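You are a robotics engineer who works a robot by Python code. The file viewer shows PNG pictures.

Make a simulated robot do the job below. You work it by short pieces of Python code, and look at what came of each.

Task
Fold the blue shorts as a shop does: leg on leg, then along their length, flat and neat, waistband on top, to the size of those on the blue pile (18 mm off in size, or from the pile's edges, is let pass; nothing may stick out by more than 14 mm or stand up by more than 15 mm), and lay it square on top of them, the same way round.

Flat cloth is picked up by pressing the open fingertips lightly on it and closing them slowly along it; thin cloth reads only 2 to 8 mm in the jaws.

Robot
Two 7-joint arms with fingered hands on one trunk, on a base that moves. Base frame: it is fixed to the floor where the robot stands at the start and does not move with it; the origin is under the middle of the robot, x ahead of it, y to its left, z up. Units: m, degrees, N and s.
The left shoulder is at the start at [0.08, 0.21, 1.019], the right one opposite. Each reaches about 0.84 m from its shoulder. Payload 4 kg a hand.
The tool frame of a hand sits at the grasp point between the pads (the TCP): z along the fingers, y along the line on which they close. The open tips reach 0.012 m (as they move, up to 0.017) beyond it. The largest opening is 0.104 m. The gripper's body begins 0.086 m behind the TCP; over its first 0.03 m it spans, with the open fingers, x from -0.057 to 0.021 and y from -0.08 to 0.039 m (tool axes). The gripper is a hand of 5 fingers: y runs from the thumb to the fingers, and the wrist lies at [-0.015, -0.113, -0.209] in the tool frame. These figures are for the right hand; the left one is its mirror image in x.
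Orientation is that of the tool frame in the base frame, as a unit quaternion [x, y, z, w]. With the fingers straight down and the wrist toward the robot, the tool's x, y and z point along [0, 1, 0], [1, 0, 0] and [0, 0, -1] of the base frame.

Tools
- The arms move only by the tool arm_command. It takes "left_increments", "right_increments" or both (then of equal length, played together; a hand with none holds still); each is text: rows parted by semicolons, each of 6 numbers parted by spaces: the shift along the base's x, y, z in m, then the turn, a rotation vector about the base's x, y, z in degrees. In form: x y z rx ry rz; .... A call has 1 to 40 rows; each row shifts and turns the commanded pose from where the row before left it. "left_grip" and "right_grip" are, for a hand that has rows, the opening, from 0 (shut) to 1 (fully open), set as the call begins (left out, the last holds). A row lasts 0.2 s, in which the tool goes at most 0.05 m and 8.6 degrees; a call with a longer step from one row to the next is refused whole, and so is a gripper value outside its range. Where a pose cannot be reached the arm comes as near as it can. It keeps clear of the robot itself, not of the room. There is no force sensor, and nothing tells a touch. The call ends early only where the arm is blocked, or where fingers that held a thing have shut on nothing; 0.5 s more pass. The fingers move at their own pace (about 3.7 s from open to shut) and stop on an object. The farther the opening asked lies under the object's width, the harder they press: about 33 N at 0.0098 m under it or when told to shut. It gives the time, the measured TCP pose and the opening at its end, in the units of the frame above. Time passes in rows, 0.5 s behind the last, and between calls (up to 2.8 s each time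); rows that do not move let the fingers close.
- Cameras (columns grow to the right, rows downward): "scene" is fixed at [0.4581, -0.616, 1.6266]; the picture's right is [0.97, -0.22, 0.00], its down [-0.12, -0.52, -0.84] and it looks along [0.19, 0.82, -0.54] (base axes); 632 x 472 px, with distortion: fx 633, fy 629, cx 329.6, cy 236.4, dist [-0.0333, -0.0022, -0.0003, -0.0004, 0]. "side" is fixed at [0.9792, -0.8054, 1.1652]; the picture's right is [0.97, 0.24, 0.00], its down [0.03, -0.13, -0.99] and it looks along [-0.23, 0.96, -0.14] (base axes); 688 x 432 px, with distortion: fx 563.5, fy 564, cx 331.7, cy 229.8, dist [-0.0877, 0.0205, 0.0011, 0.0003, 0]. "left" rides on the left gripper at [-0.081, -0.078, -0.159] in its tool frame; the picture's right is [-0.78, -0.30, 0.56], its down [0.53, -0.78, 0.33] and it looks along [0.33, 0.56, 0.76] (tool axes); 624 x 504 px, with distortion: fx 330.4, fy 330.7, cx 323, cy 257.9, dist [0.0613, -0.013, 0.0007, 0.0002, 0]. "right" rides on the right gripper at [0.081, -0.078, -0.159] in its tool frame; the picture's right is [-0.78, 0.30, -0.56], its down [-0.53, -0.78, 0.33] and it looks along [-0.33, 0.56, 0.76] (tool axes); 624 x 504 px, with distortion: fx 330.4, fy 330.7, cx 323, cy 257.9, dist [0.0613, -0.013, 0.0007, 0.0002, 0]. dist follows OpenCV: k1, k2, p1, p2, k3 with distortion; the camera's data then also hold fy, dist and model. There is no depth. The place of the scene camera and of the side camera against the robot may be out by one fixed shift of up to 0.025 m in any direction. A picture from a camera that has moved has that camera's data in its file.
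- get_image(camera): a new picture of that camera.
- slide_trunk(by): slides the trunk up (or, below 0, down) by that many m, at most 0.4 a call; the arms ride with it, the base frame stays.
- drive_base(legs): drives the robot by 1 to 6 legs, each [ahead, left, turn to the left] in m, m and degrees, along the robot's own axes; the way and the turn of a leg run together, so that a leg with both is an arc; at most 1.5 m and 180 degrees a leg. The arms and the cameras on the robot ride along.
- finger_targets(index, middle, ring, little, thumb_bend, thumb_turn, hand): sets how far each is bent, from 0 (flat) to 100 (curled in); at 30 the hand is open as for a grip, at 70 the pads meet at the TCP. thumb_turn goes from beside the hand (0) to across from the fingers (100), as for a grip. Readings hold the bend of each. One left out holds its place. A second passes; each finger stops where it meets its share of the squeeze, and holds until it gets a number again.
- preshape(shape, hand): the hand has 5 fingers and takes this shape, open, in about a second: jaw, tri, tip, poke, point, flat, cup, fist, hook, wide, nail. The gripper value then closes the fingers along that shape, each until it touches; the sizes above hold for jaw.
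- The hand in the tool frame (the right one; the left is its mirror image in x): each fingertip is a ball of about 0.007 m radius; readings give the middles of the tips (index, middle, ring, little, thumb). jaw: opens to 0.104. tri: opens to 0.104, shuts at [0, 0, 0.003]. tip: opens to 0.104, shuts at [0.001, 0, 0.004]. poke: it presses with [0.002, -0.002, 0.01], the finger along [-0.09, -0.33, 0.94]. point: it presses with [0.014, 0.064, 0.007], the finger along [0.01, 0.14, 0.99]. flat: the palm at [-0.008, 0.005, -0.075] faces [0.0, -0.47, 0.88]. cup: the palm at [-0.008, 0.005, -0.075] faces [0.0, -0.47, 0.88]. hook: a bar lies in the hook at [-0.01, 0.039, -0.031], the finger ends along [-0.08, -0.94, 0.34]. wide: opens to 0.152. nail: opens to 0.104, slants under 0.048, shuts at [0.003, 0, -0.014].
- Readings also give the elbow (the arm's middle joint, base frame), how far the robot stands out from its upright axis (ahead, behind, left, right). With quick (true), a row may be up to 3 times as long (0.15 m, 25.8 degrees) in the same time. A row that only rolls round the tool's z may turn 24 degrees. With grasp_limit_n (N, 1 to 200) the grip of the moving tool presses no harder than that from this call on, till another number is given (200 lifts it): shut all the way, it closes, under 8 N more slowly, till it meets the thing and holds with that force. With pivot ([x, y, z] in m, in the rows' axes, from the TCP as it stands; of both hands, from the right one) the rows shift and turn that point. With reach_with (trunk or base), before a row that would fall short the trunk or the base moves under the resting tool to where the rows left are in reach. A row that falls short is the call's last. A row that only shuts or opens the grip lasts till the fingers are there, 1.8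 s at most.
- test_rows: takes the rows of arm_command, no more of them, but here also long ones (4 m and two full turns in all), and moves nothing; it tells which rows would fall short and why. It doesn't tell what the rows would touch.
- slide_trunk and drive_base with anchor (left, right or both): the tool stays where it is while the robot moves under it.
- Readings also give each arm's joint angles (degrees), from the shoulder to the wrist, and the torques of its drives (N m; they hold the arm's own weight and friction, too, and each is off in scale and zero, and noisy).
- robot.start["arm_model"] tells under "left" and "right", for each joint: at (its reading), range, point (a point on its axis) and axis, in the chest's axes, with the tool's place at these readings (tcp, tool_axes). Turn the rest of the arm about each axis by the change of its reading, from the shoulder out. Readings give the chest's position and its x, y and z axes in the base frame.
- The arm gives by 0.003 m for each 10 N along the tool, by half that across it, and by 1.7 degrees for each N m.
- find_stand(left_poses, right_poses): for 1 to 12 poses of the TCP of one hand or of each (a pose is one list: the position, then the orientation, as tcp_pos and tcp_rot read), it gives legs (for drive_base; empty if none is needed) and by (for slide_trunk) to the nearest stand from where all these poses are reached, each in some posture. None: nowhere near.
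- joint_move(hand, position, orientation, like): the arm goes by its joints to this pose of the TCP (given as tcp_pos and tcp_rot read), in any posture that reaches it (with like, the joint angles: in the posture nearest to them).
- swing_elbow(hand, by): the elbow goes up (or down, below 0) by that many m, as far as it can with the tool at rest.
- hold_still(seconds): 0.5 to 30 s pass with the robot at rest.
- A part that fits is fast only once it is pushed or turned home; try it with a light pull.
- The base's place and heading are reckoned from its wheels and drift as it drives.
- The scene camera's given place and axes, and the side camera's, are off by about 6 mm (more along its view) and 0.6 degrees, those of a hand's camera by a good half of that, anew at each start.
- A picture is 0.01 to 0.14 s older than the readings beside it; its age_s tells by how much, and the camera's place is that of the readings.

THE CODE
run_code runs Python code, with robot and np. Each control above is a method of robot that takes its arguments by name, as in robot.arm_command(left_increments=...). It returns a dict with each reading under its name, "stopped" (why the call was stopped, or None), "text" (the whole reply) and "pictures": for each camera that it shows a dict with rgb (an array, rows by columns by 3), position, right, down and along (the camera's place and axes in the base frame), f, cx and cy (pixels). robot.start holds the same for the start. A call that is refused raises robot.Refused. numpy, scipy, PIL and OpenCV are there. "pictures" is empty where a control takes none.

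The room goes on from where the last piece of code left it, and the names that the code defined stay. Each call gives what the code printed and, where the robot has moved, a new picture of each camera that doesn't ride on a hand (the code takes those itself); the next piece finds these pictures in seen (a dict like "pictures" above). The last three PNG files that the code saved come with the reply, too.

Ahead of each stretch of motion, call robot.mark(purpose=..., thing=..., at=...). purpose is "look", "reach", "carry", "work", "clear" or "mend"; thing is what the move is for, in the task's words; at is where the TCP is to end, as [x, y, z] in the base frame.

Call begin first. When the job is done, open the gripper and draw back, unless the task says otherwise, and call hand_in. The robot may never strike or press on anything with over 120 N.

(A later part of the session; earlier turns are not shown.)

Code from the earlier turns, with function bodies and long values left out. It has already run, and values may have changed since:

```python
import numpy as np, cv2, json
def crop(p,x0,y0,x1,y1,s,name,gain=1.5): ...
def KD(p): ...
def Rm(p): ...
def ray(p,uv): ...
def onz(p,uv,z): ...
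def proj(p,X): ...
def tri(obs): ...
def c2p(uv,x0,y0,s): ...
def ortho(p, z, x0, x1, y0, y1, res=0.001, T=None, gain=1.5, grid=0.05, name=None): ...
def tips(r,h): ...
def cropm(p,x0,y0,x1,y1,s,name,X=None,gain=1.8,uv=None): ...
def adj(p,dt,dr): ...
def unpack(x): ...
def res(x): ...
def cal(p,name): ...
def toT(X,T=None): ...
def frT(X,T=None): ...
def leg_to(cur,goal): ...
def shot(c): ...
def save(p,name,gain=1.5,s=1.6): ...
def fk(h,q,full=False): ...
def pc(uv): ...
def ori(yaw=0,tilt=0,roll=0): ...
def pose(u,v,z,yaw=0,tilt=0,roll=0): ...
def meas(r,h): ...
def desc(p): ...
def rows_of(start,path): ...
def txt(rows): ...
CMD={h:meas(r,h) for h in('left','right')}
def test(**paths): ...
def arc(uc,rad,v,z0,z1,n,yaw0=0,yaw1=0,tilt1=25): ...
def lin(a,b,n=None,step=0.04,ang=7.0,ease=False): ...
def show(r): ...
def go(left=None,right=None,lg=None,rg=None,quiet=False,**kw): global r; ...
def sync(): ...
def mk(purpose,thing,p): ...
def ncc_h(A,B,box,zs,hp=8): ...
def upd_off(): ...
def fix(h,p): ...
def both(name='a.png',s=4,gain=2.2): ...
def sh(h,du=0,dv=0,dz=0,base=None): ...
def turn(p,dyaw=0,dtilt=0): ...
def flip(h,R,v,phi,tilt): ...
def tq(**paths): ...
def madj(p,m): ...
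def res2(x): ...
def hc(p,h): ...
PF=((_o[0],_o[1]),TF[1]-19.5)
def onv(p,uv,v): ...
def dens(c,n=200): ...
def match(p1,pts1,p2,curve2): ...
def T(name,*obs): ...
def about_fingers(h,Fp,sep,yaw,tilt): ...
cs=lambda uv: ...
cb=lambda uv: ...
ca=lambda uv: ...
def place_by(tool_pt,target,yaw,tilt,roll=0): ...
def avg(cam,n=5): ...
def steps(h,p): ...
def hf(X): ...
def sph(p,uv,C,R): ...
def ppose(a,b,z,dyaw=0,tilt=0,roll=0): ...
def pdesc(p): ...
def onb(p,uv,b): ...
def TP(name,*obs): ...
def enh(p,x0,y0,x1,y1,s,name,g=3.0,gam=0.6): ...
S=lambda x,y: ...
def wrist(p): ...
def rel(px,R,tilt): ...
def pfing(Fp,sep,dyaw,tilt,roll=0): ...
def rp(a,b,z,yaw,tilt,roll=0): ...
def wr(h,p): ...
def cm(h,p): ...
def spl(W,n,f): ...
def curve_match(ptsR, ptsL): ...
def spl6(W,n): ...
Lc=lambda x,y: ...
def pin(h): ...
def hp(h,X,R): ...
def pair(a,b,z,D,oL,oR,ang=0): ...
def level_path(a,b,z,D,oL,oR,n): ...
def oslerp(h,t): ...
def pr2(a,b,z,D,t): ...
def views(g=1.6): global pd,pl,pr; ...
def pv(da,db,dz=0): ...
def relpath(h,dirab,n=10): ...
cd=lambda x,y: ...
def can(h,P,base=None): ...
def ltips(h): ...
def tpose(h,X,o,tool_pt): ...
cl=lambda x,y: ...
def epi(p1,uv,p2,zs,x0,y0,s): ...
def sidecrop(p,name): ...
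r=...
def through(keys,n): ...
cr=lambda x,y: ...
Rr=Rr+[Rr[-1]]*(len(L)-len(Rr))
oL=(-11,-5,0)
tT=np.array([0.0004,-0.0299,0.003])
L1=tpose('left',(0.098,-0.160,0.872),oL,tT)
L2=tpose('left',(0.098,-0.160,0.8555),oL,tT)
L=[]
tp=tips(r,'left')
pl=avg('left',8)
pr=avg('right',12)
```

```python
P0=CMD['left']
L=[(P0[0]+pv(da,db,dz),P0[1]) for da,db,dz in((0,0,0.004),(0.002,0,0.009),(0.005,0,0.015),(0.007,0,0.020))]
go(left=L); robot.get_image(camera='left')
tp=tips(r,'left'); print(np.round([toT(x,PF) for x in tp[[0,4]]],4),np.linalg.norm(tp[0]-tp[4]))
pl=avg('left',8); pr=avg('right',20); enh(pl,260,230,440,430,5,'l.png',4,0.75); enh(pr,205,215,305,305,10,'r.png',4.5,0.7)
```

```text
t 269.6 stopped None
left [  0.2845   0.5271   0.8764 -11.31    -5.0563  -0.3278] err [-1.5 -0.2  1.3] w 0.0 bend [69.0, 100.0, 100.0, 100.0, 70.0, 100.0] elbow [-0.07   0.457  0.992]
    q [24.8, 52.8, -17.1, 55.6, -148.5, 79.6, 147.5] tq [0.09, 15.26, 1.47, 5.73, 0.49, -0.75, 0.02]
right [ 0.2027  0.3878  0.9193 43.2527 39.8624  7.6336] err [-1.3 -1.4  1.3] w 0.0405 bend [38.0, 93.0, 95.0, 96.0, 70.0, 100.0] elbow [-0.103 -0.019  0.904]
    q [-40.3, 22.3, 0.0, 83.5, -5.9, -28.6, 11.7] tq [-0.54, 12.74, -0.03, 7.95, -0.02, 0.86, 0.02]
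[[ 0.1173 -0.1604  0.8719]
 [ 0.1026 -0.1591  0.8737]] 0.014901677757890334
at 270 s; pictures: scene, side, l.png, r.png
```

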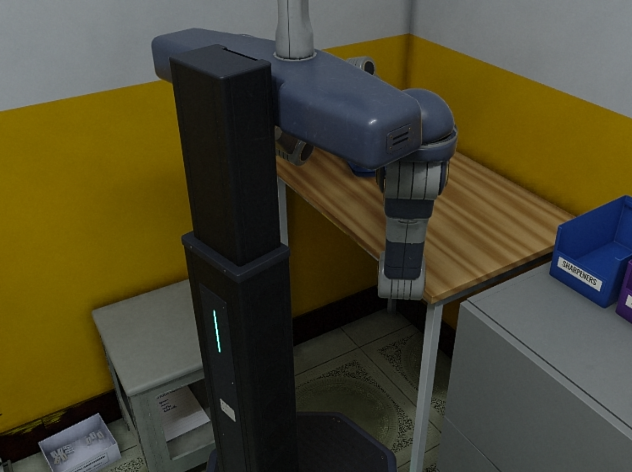

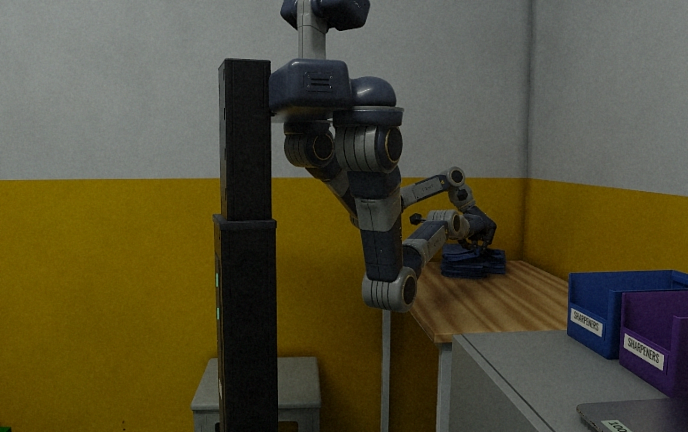

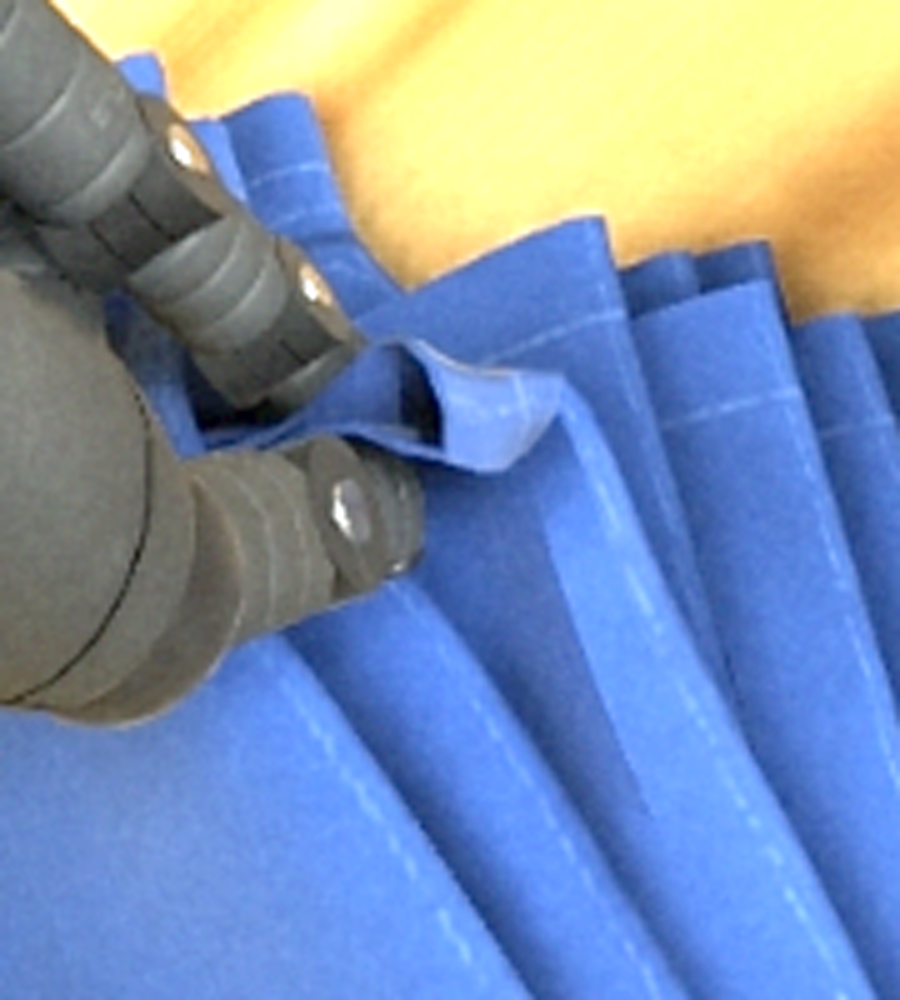

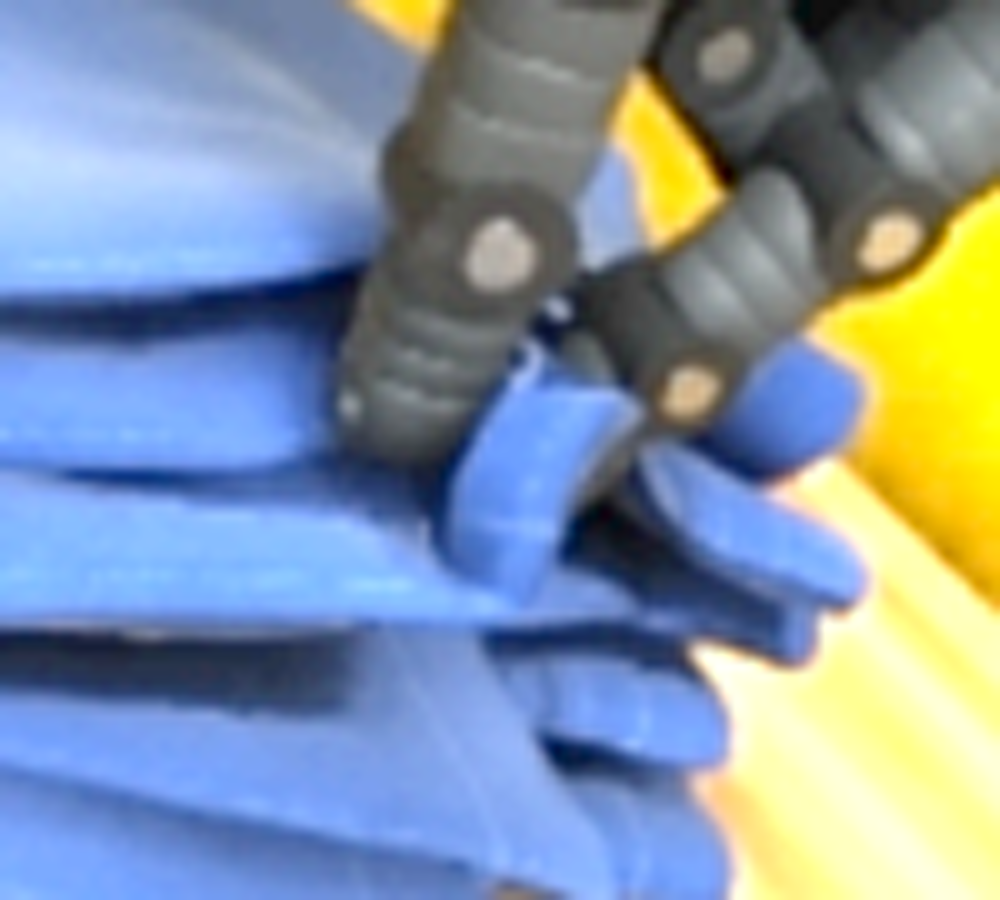

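```python
pd=avg('side',24); enh(pd,455,236,510,276,18,'d.png',4.5,0.7)
for X in((0.09,-0.167,0.847),(0.11,-0.163,0.847),(0.128,-0.16,0.849),(0.142,-0.158,0.85),(0.09,-0.15,0.843),(0.14,-0.134,0.841)):
    q=np.array(proj(pr,frT(X,PF))).ravel(); q2=np.array(proj(pl,frT(X,PF))).ravel(); print(X,np.round((q-[205,215]+0.5)*10),np.round((q2-[260,230]+0.5)*5))
```

```text
(0.09, -0.167, 0.847) [194. 620.] [549. 601.]
(0.11, -0.163, 0.847) [365. 645.] [476. 457.]
(0.128, -0.16, 0.849) [515. 653.] [414. 334.]
(0.142, -0.158, 0.85) [623. 665.] [372. 244.]
(0.09, -0.15, 0.843) [139. 558.] [446. 642.]
(0.14, -0.134, 0.841) [505. 604.] [270. 332.]
at 270 s; pictures: d.png
```

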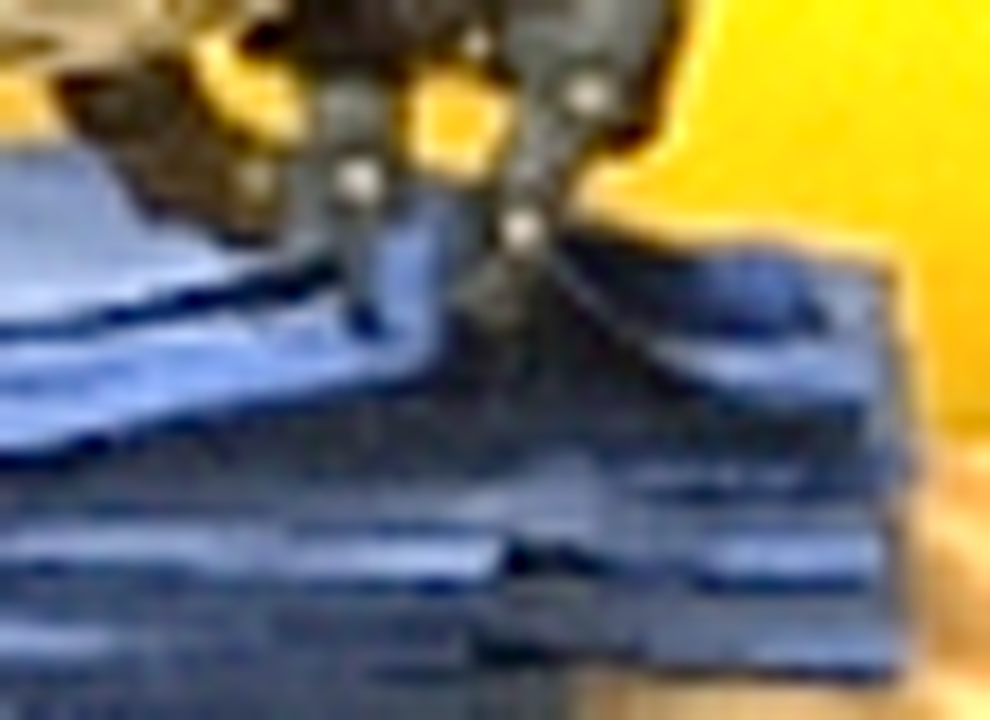

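```python
P0=CMD['left']
L=[(P0[0]+pv(da,db,dz),P0[1]) for da,db,dz in((0,0.001,0.005),(0,0.003,0.012),(0,0.006,0.019),(0,0.009,0.025))]
mk('mend','hem of the lower leg of the blue shorts',L[-1])
go(left=L); robot.get_image(camera='left')
tp=tips(r,'left'); print(np.round([toT(x,PF) for x in tp[[0,4]]],4),np.linalg.norm(tp[0]-tp[4]))
pl=avg('left',8); pr=avg('right',24); enh(pl,260,230,440,430,5,'l.png',4,0.75); enh(pr,160,190,305,305,7,'r.png',5,0.7)
pd=avg('side',16); enh(pd,440,230,510,276,14,'d.png',4.5,0.7)
```

```text
t 270.9 stopped None
left [  0.2876   0.5357   0.9022 -11.1478  -5.0563  -0.3207] err [-1.4 -0.1  2.1] w 0.0 bend [69.0, 100.0, 100.0, 100.0, 70.0, 100.0] elbow [-0.063  0.464  1.006]
    q [25.2, 56.2, -16.8, 54.6, -147.7, 82.1, 147.7] tq [0.55, 15.68, 1.57, 5.63, 0.5, -0.74, -0.03]
right [ 0.2027  0.3877  0.9192 43.2527 39.8624  7.6336] err [-1.2 -1.5  1.2] w 0.0405 bend [38.0, 93.0, 95.0, 96.0, 70.0, 100.0] elbow [-0.103 -0.019  0.904]
    q [-40.3, 22.3, 0.0, 83.5, -5.9, -28.6, 11.7] tq [-0.75, 13.46, -0.56, 8.14, -0.04, 0.91, -0.02]
[[ 0.1193 -0.1512  0.8979]
 [ 0.1026 -0.1501  0.8995]] 0.01679077127472101
at 271 s; pictures: scene, side, l.png, r.png, d.png
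```

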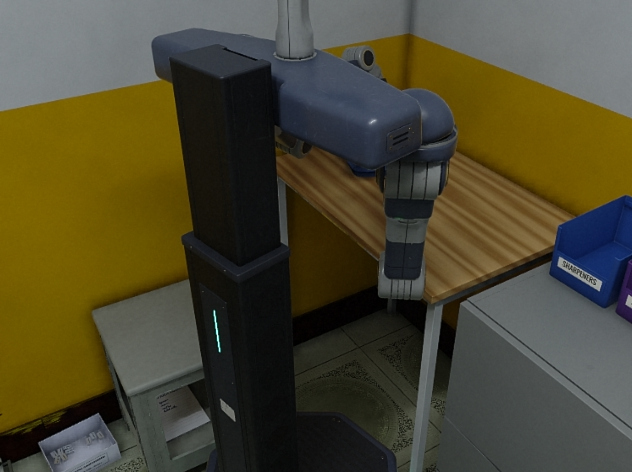

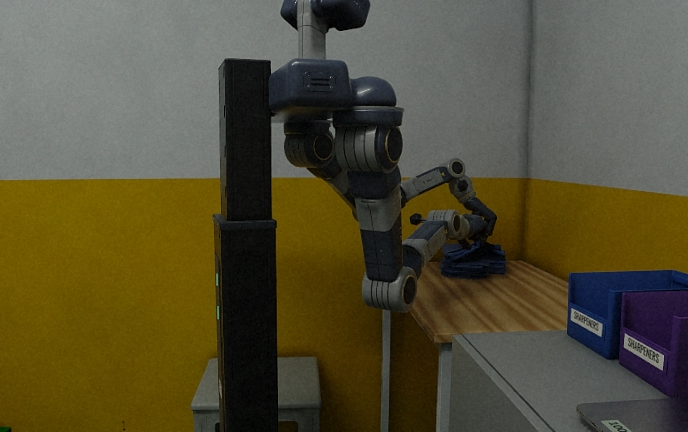

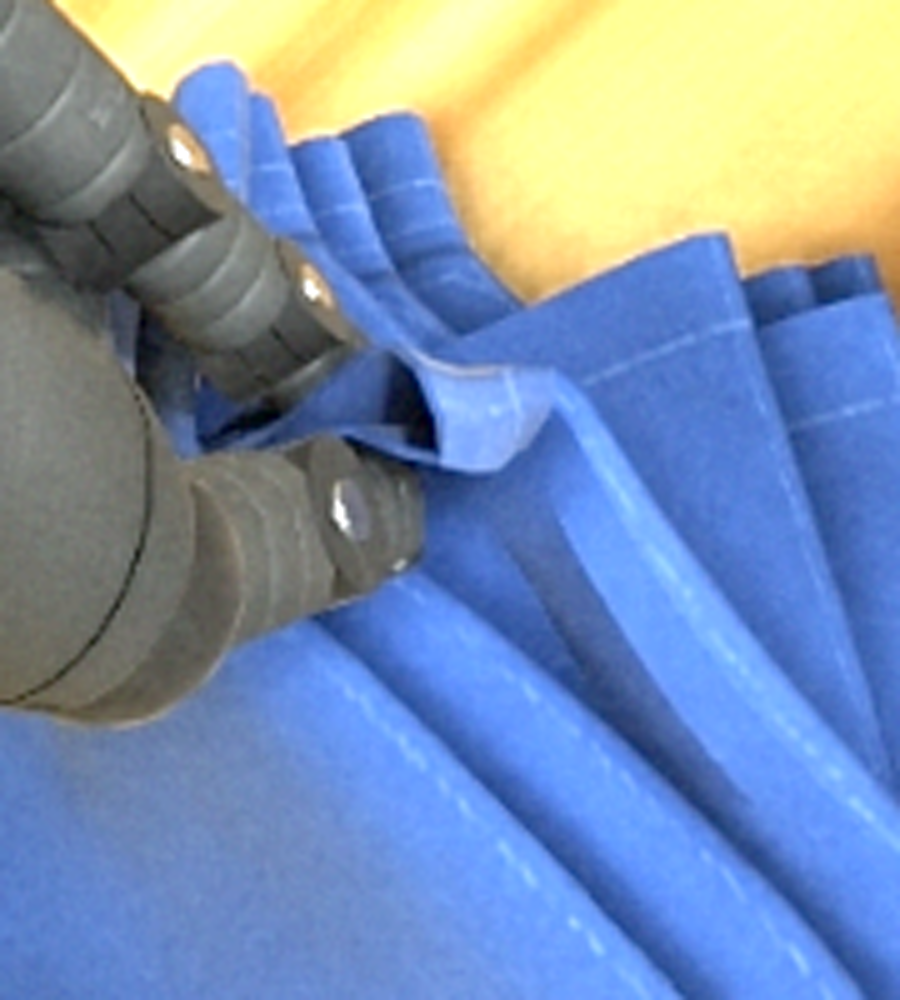

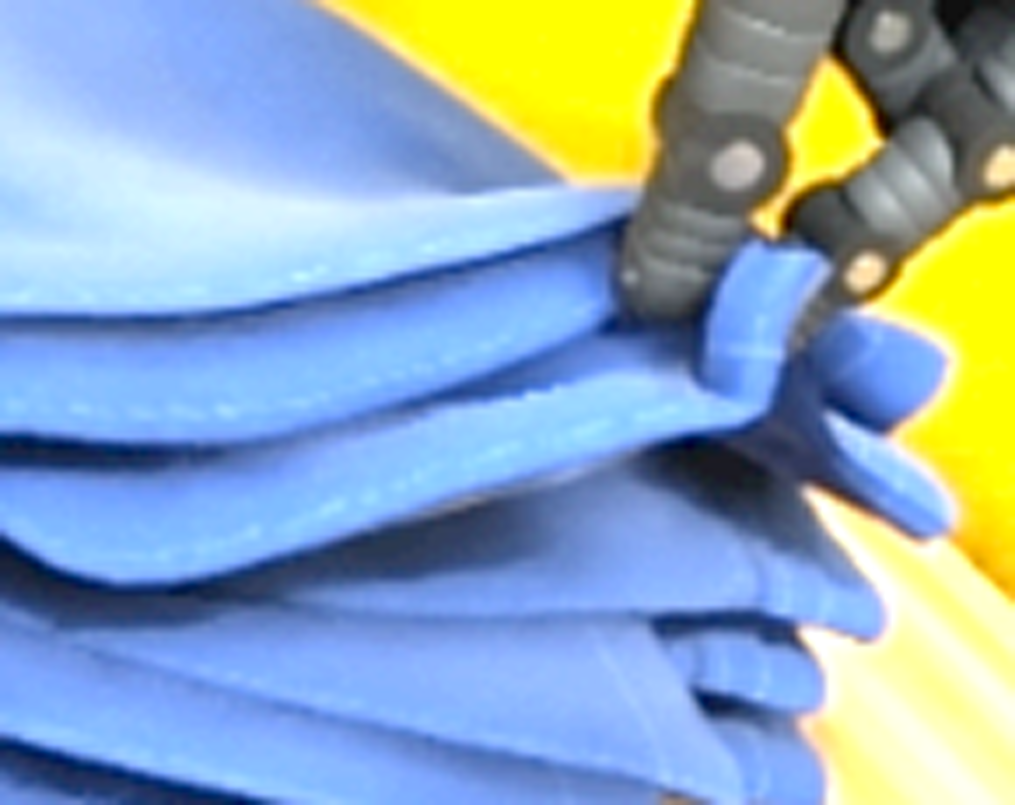

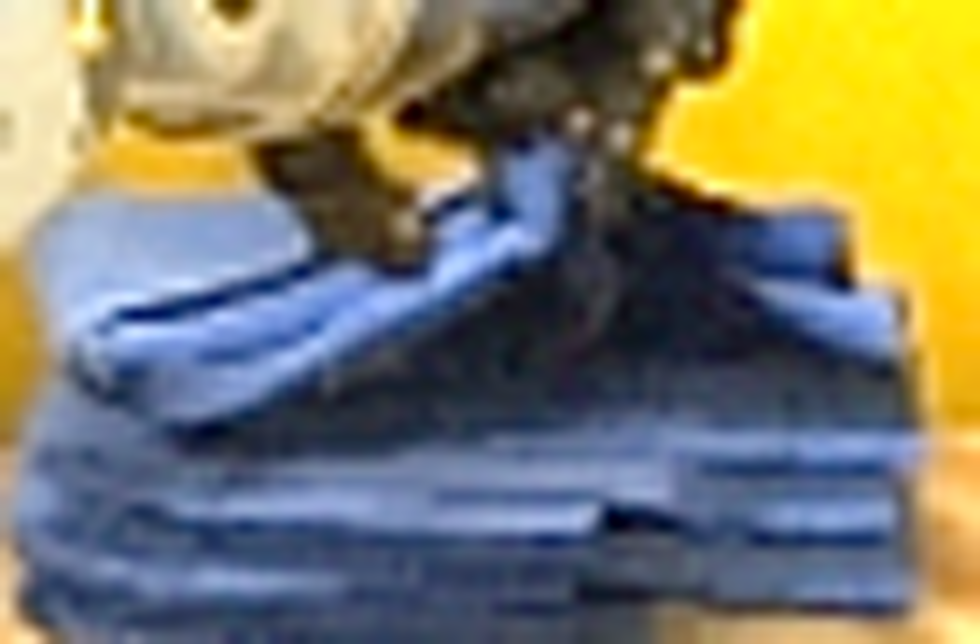

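```python
upd_off()
P0=CMD['left']; c0=toT(pin('left'),PF); print(c0)
W=[tuple(c0),(0.111,-0.156,0.882),(0.111,-0.163,0.869),(0.109,-0.174,0.865),(0.107,-0.185,0.864),(0.107,-0.1845,0.860)]
L=spl(W,14,lambda a,b,z:(P0[0]+pv(a-c0[0],b-c0[1],z-c0[2]),P0[1]))
if tq(left=L):
    mk('work','hems of the blue shorts',L[-1])
    go(left=L); robot.get_image(camera='left')
    tp=tips(r,'left'); print(np.round([toT(x,PF) for x in tp[[0,4]]],4),np.linalg.norm(tp[0]-tp[4]))
    pl=avg('left',8); pr=avg('right',16); enh(pl,200,200,460,480,3.6,'l.png',4,0.75); enh(pr,90,145,320,360,4.5,'r.png',3.6,0.72)
```

```text
[ 0.111  -0.1506  0.8987]
every row is in reach
t 274.1 stopped None
left [  0.2729   0.5042   0.8642 -11.3029  -5.0461  -0.1656] err [-1.  -1.   2.8] w 0.0 bend [69.0, 100.0, 100.0, 100.0, 70.0, 100.0] elbow [-0.084  0.446  0.974]
    q [24.7, 48.0, -18.4, 61.8, -149.5, 80.0, 150.1] tq [0.27, 13.03, 1.26, 5.17, 0.29, -0.57, 0.0]
right [ 0.2026  0.3875  0.9194 43.2527 39.8624  7.6336] err [-1.4 -1.7  1.4] w 0.0405 bend [38.0, 93.0, 95.0, 96.0, 70.0, 100.0] elbow [-0.103 -0.019  0.904]
    q [-40.3, 22.3, 0.0, 83.4, -5.9, -28.5, 11.7] tq [-0.55, 13.22, -0.19, 7.27, 0.02, 0.86, -0.1]
[[ 0.1137 -0.186   0.8601]
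 [ 0.0993 -0.1846  0.8615]] 0.014528248345895042
at 274 s; pictures: scene, side, l.png, r.png
```

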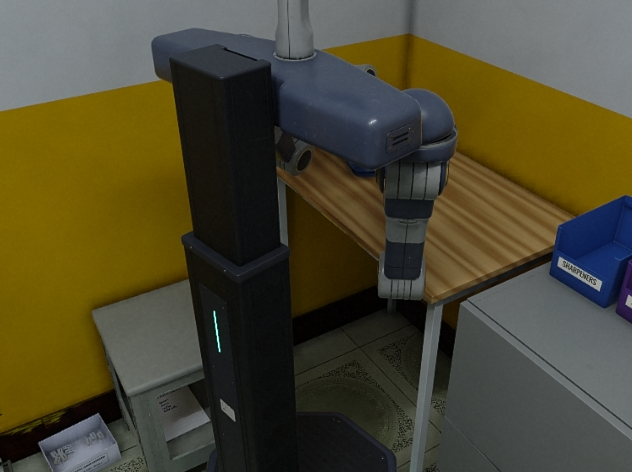

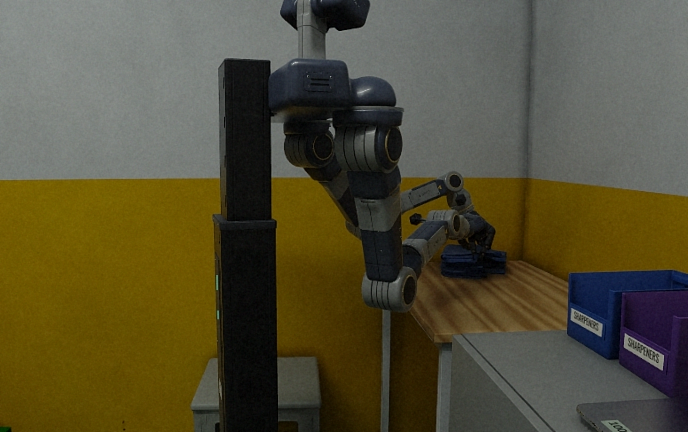

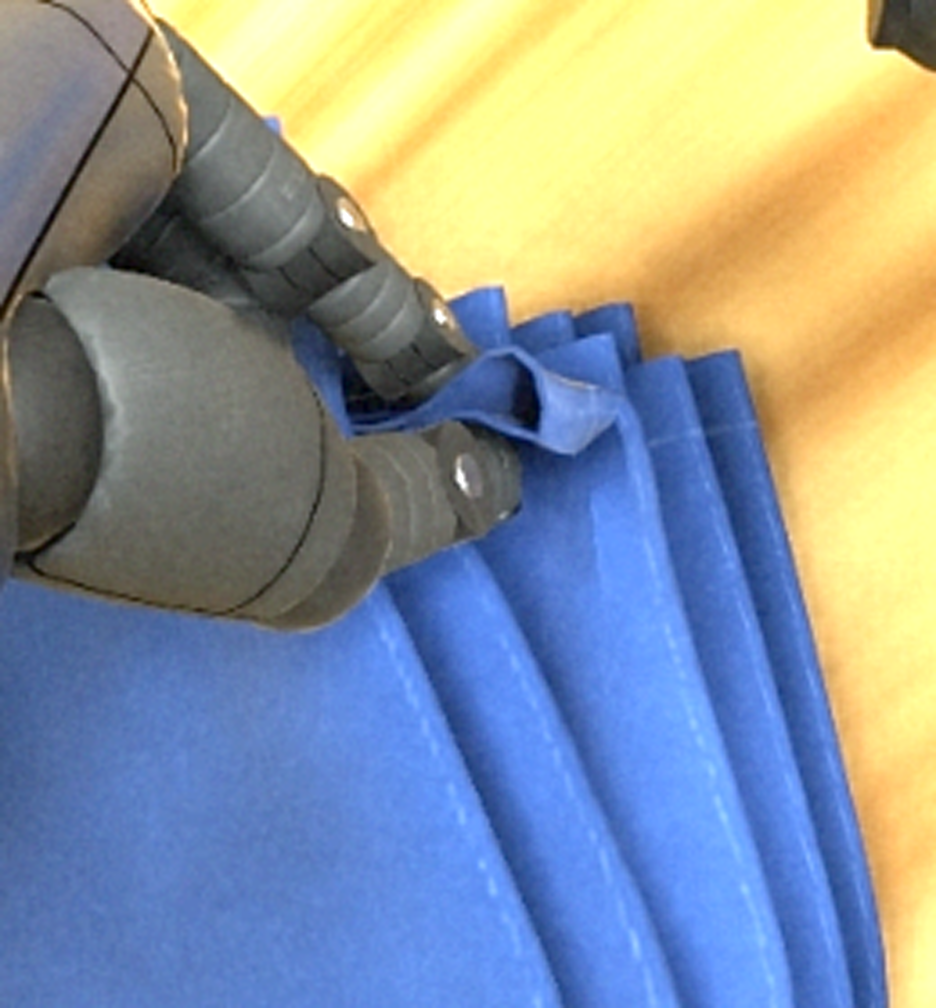

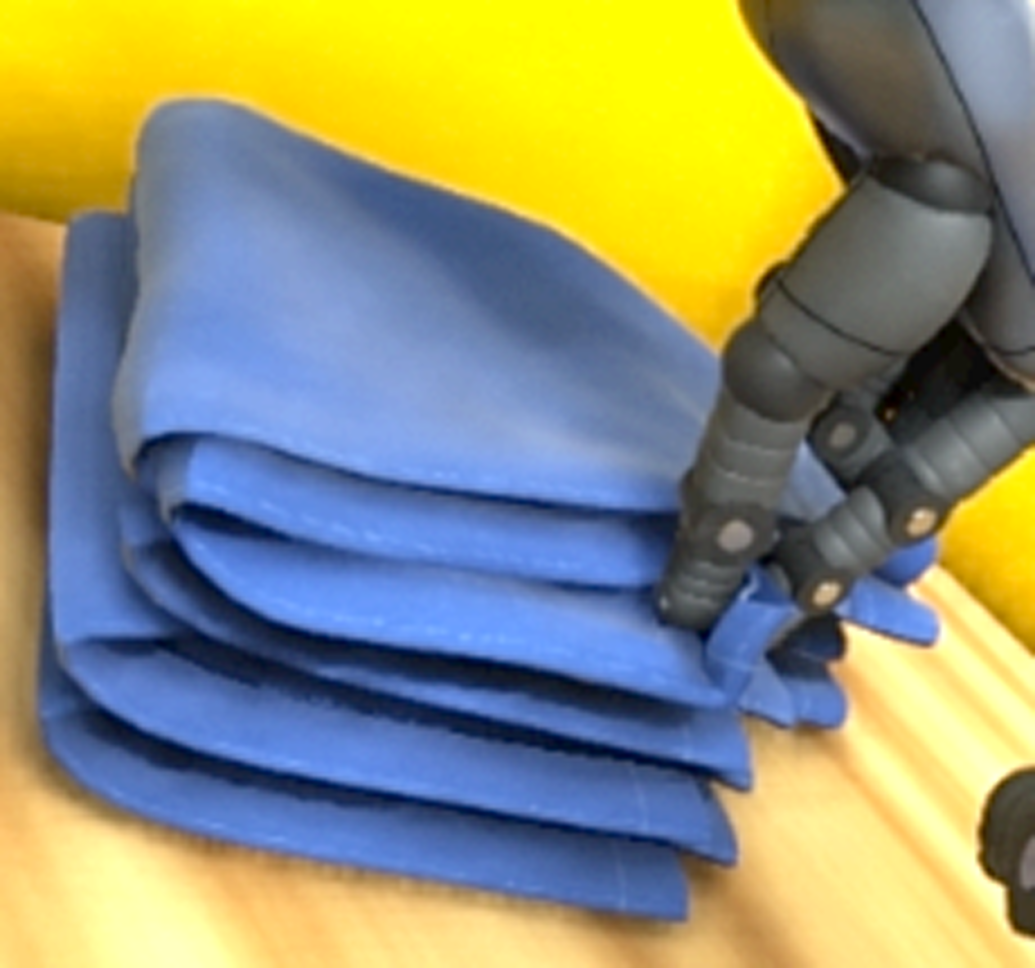

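```python
P0=CMD['left']; y=P0[1].apply([0,1,0]); L=[]
for k in range(1,6):
    dl=min(0.026,0.0056*k); L.append((P0[0]+y*dl*0.35,P0[1]))
VL=rp(0.085,-0.095,0.955,0,8,0)
L+=through([L[-1],(L[-1][0]+np.array([0,0,0.035]),P0[1]),VL],8)
print(steps('left',L))
if tq(left=L):
    mk('clear','hems of the blue shorts',VL)
    go(left=L,lg=0.26); robot.get_image(camera='left')
    pl=avg('left',8); pr=avg('right',16); save(pl,'l.png',2.5); enh(pr,90,145,320,360,4.5,'r.png',3.6,0.72); ortho(pl,0.856,-0.04,0.24,-0.25,0.04,0.0003,PF,gain=3,name='o.png'); print(toT(pl['position'],PF))
```

```text
(4.2535453608833835, np.float64(0.03836006496737635))
every row is in reach
t 277.6 stopped None
left [ 0.2767  0.5964  0.9568 -0.0883  7.6371 -0.0125] err [-0.7 -0.2  1.8] w 0.0262 bend [59.0, 93.0, 95.0, 96.0, 60.0, 100.0] elbow [-0.084  0.475  0.993]
    q [31.2, 53.3, -10.6, 65.3, -147.7, 78.7, 151.0] tq [0.13, 14.12, 1.0, 5.84, 0.31, -0.9, 0.05]
right [ 0.203   0.3875  0.9194 43.2527 39.8624  7.6336] err [-1.  -1.7  1.4] w 0.0405 bend [38.0, 93.0, 95.0, 96.0, 70.0, 100.0] elbow [-0.102 -0.019  0.903]
    q [-40.3, 22.4, 0.0, 83.6, -5.8, -28.7, 11.7] tq [0.01, 12.7, -0.63, 8.04, -0.02, 0.86, -0.13]
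[ 0.0133 -0.2061  1.1053]
at 278 s; pictures: scene, side, l.png, r.png, o.png
```

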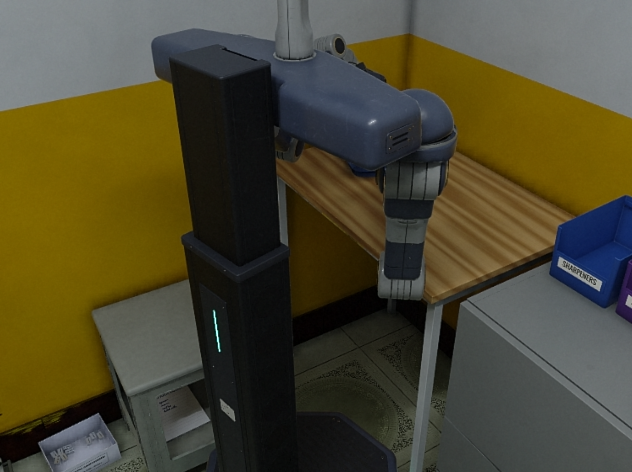

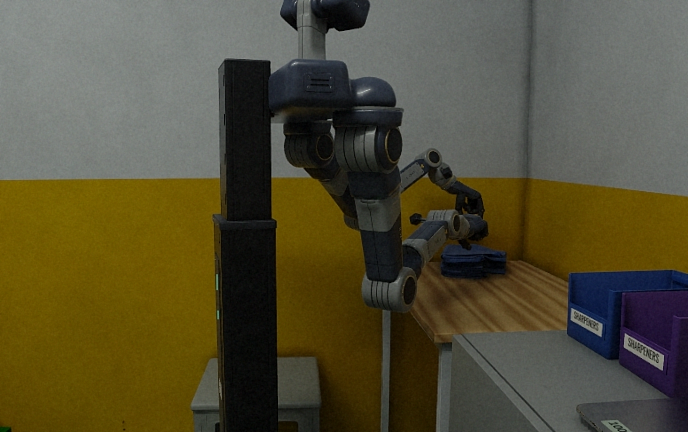

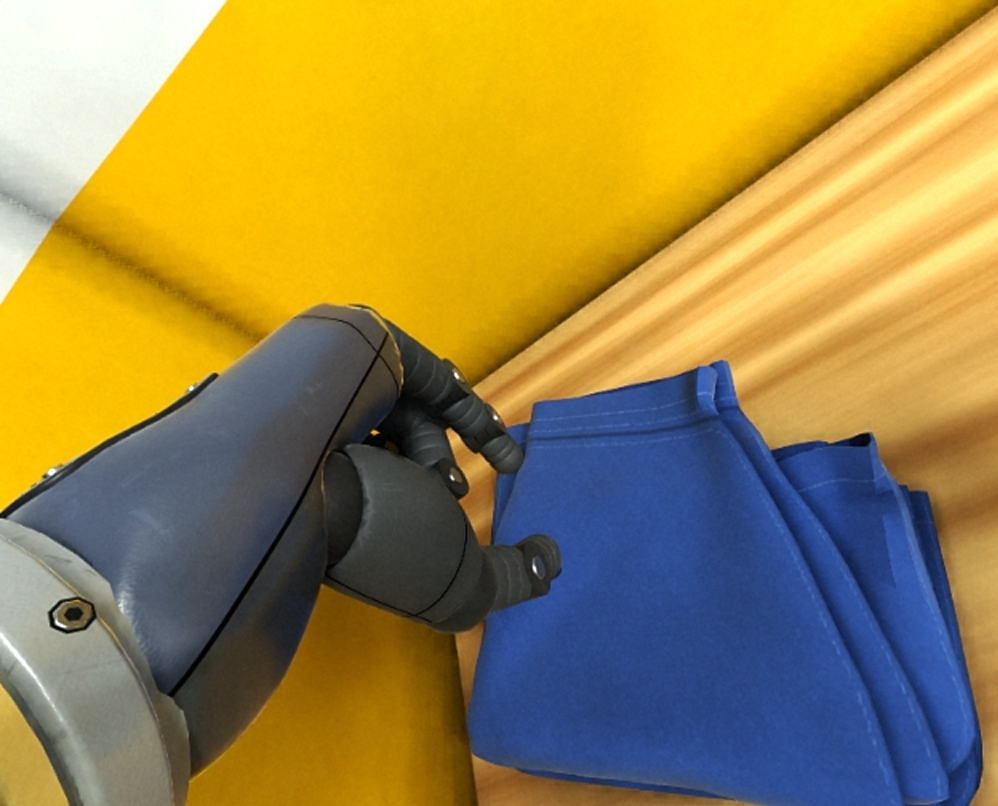

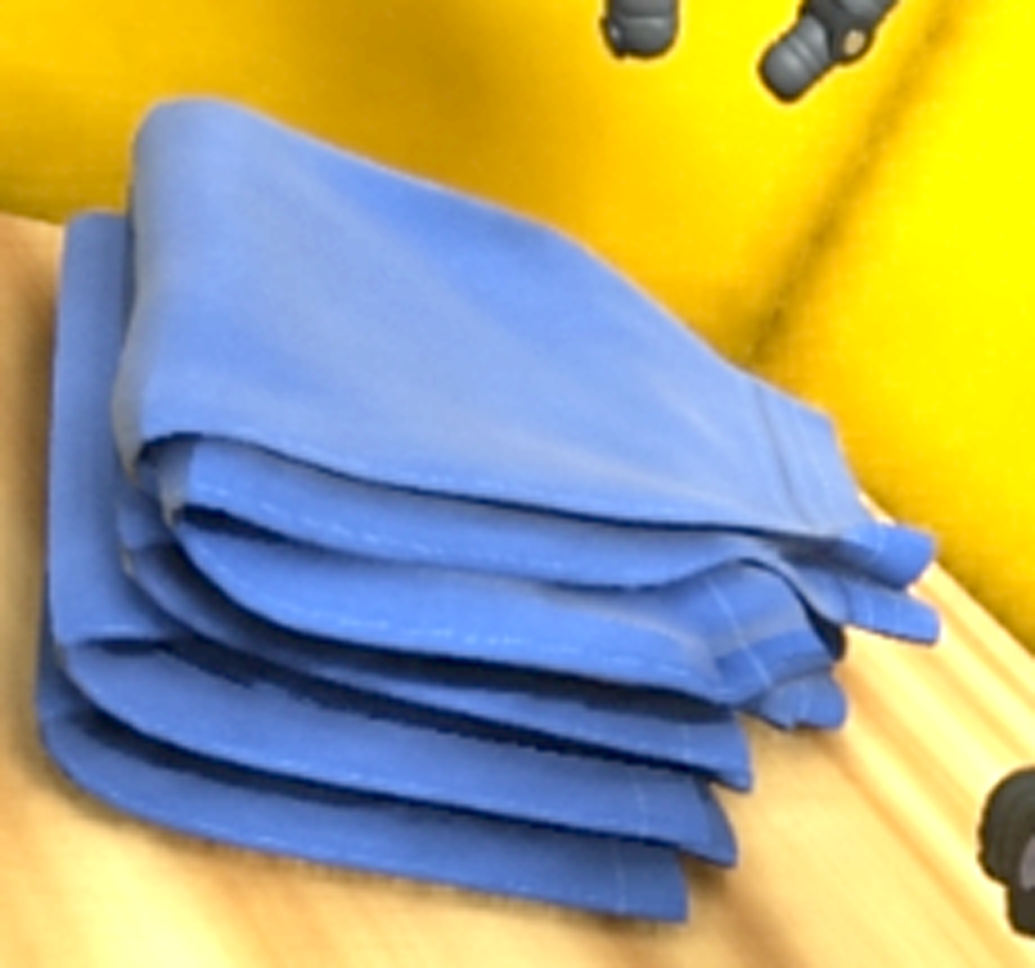

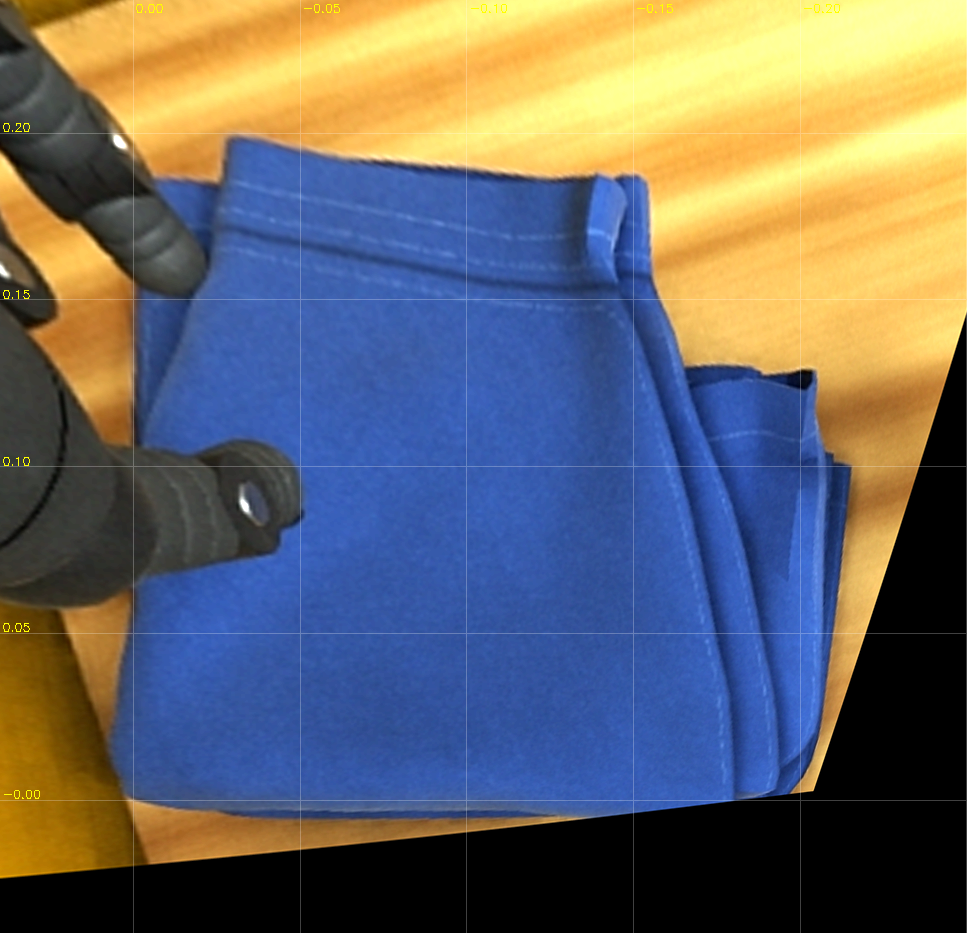

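```python
pd=avg('side',24); enh(pd,436,236,512,280,13,'d.png',4.0,0.72); pr=avg('right',30); enh(pr,225,250,305,320,13,'r.png',5,0.7); pl=avg('left',16); enh(pl,465,245,595,375,8,'l.png',4,0.72)
```

```text
at 278 s; pictures: d.png, r.png, l.png
```

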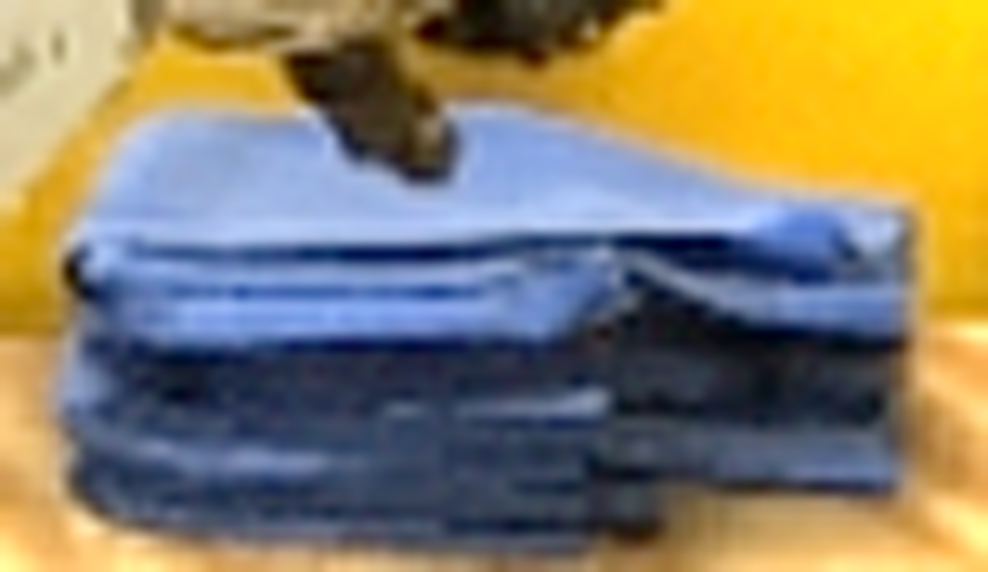

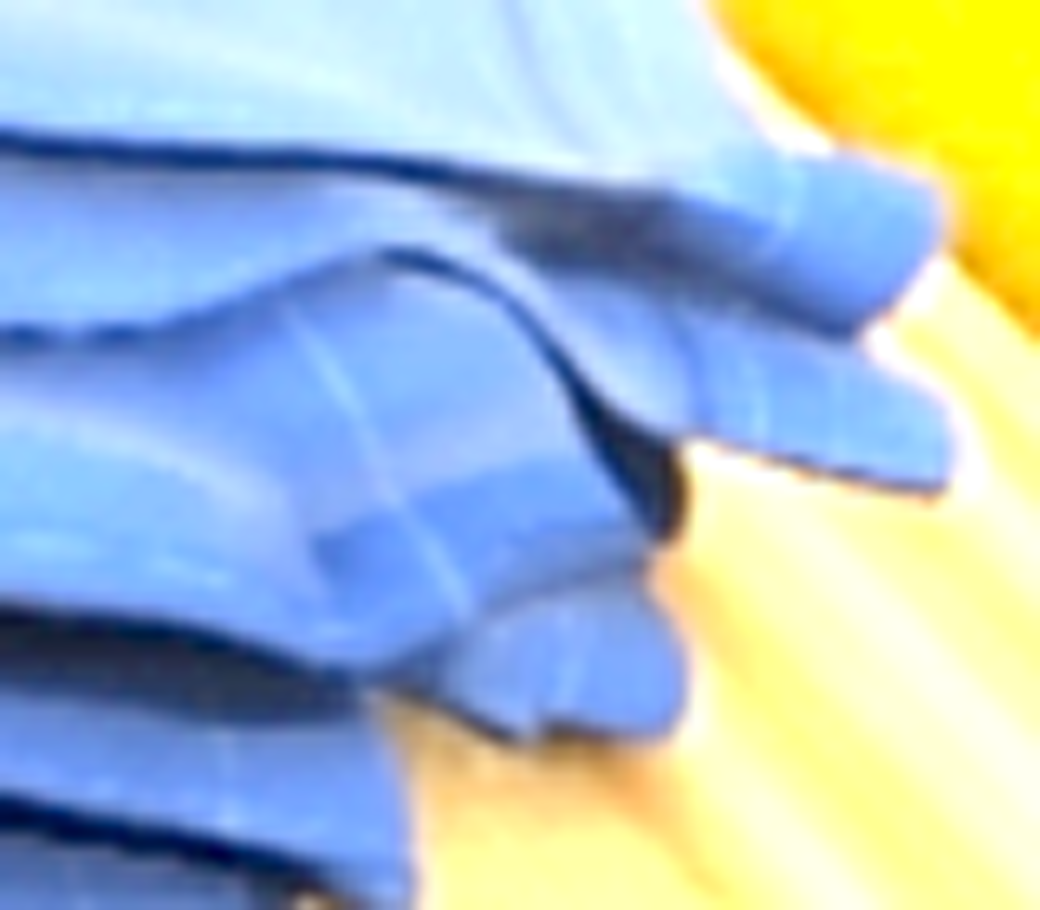

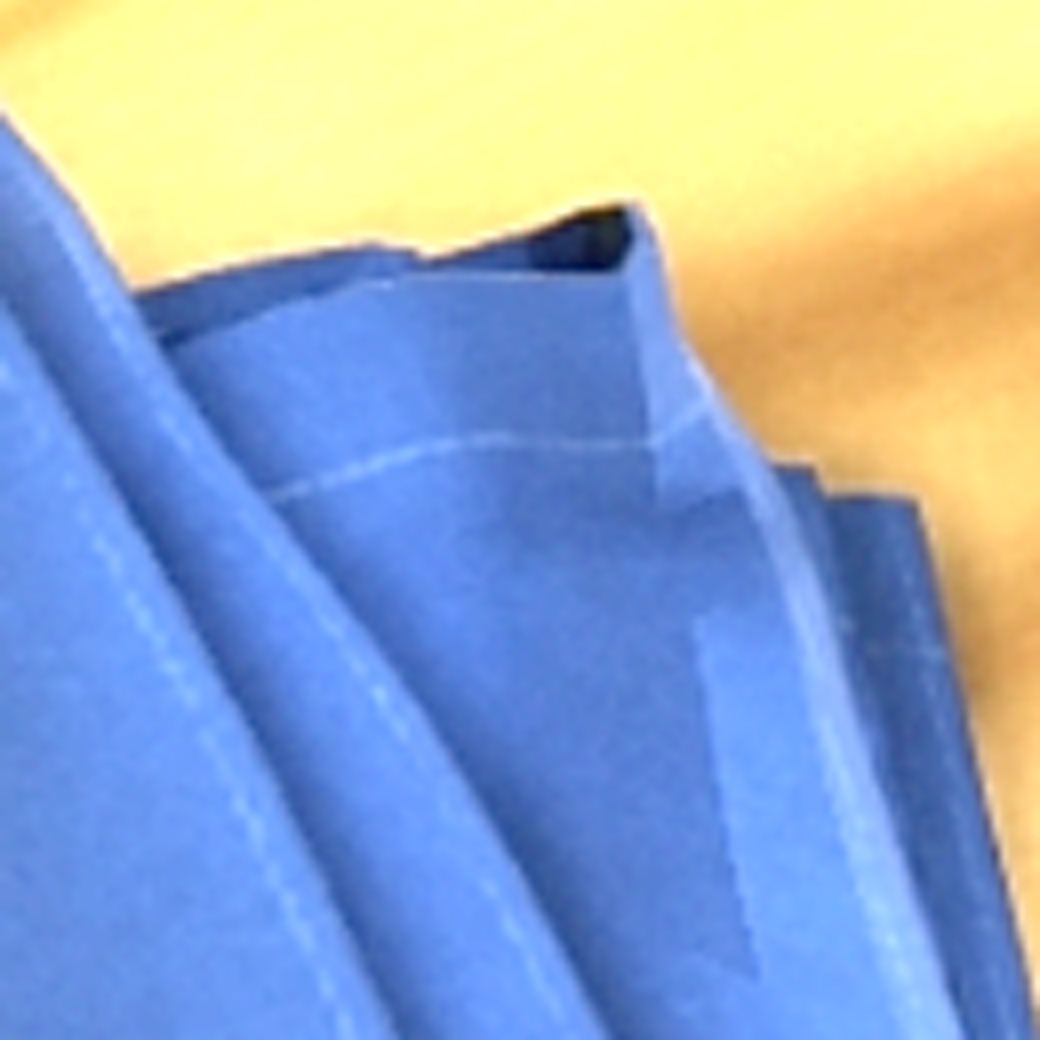

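```python
def canp(h,Ps):
    path=[];cur=CMD[h]
    for P in Ps: path+=lin(cur,P,3); cur=P
    t=robot.test_rows(**{h+'_increments':txt(rows_of(CMD[h],path))})
    return 'every row' in t['text']
for yaw in (20,35,50,60,70):
    for tilt in (-5,0,5):
        print(yaw,tilt,[(ro,int(canp('left',[rp(0.175,-0.036,0.858,yaw,tilt,ro),rp(0.175,-0.018,0.862,yaw,tilt,ro)]))) for ro in (-10,-20,-30,-40,-50)])
```

```text
20 -5 [(-10, 0), (-20, 0), (-30, 0), (-40, 0), (-50, 0)]
20 0 [(-10, 0), (-20, 0), (-30, 0), (-40, 0), (-50, 0)]
20 5 [(-10, 0), (-20, 0), (-30, 0), (-40, 0), (-50, 0)]
35 -5 [(-10, 0), (-20, 0), (-30, 0), (-40, 0), (-50, 0)]
35 0 [(-10, 0), (-20, 0), (-30, 0), (-40, 0), (-50, 0)]
35 5 [(-10, 0), (-20, 1), (-30, 1), (-40, 0), (-50, 0)]
50 -5 [(-10, 0), (-20, 0), (-30, 0), (-40, 0), (-50, 1)]
50 0 [(-10, 0), (-20, 0), (-30, 0), (-40, 1), (-50, 1)]
50 5 [(-10, 0), (-20, 0), (-30, 0), (-40, 1), (-50, 1)]
60 -5 [(-10, 0), (-20, 0), (-30, 0), (-40, 0), (-50, 1)]
60 0 [(-10, 0), (-20, 0), (-30, 0), (-40, 0), (-50, 1)]
60 5 [(-10, 0), (-20, 0), (-30, 0), (-40, 1), (-50, 1)]
70 -5 [(-10, 0), (-20, 0), (-30, 0), (-40, 0), (-50, 1)]
70 0 [(-10, 0), (-20, 0), (-30, 0), (-40, 0), (-50, 1)]
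70 5 [(-10, 0), (-20, 0), (-30, 0), (-40, 0), (-50, 1)]
at 278 s; pictures: scene, side
```

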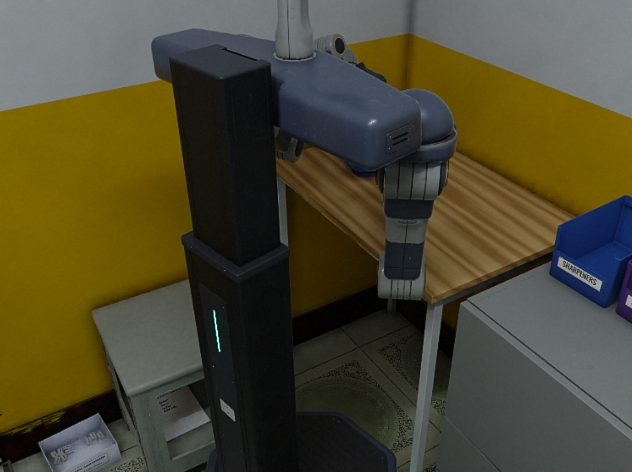

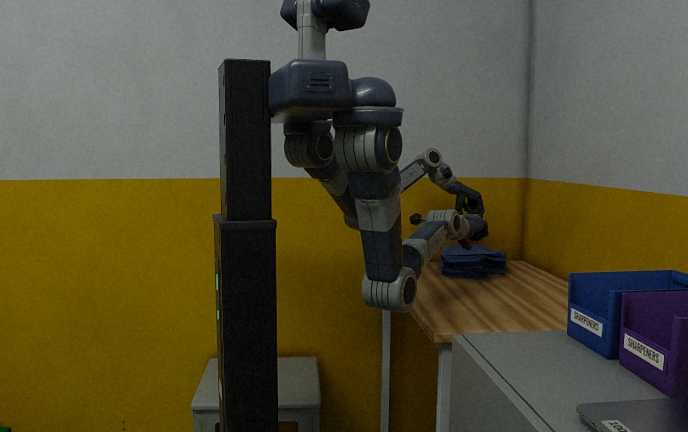

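```python
for a in (0.15,0.135,0.12):
  print('a',a)
  for yaw in (40,50,60,70):
    for tilt in (-4,2):
        print('  ',yaw,tilt,[(ro,int(canp('left',[rp(a,-0.028,0.858,yaw,tilt,ro),rp(a,-0.018,0.862,yaw,tilt,ro)]))) for ro in (-15,-22,-30,-38)])
```

```text
a 0.15
   40 -4 [(-15, 0), (-22, 0), (-30, 1), (-38, 1)]
   40 2 [(-15, 0), (-22, 0), (-30, 1), (-38, 1)]
   50 -4 [(-15, 0), (-22, 0), (-30, 0), (-38, 0)]
   50 2 [(-15, 0), (-22, 0), (-30, 0), (-38, 1)]
   60 -4 [(-15, 0), (-22, 0), (-30, 0), (-38, 0)]
   60 2 [(-15, 0), (-22, 0), (-30, 0), (-38, 0)]
   70 -4 [(-15, 0), (-22, 0), (-30, 0), (-38, 0)]
   70 2 [(-15, 0), (-22, 0), (-30, 0), (-38, 0)]
a 0.135
   40 -4 [(-15, 0), (-22, 0), (-30, 1), (-38, 1)]
   40 2 [(-15, 0), (-22, 0), (-30, 1), (-38, 1)]
   50 -4 [(-15, 0), (-22, 0), (-30, 0), (-38, 1)]
   50 2 [(-15, 0), (-22, 0), (-30, 0), (-38, 1)]
   60 -4 [(-15, 0), (-22, 0), (-30, 0), (-38, 0)]
   60 2 [(-15, 0), (-22, 0), (-30, 0), (-38, 1)]
   70 -4 [(-15, 0), (-22, 0), (-30, 0), (-38, 0)]
   70 2 [(-15, 0), (-22, 0), (-30, 0), (-38, 0)]
a 0.12
   40 -4 [(-15, 0), (-22, 0), (-30, 1), (-38, 1)]
   40 2 [(-15, 0), (-22, 0), (-30, 1), (-38, 1)]
   50 -4 [(-15, 0), (-22, 0), (-30, 0), (-38, 1)]
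   50 2 [(-15, 0), (-22, 0), (-30, 0), (-38, 1)]
   60 -4 [(-15, 0), (-22, 0), (-30, 0), (-38, 0)]
   60 2 [(-15, 0), (-22, 0), (-30, 0), (-38, 1)]
   70 -4 [(-15, 0), (-22, 0), (-30, 0), (-38, 0)]
   70 2 [(-15, 0), (-22, 0), (-30, 0), (-38, 0)]
at 278 s; pictures: scene, side
```

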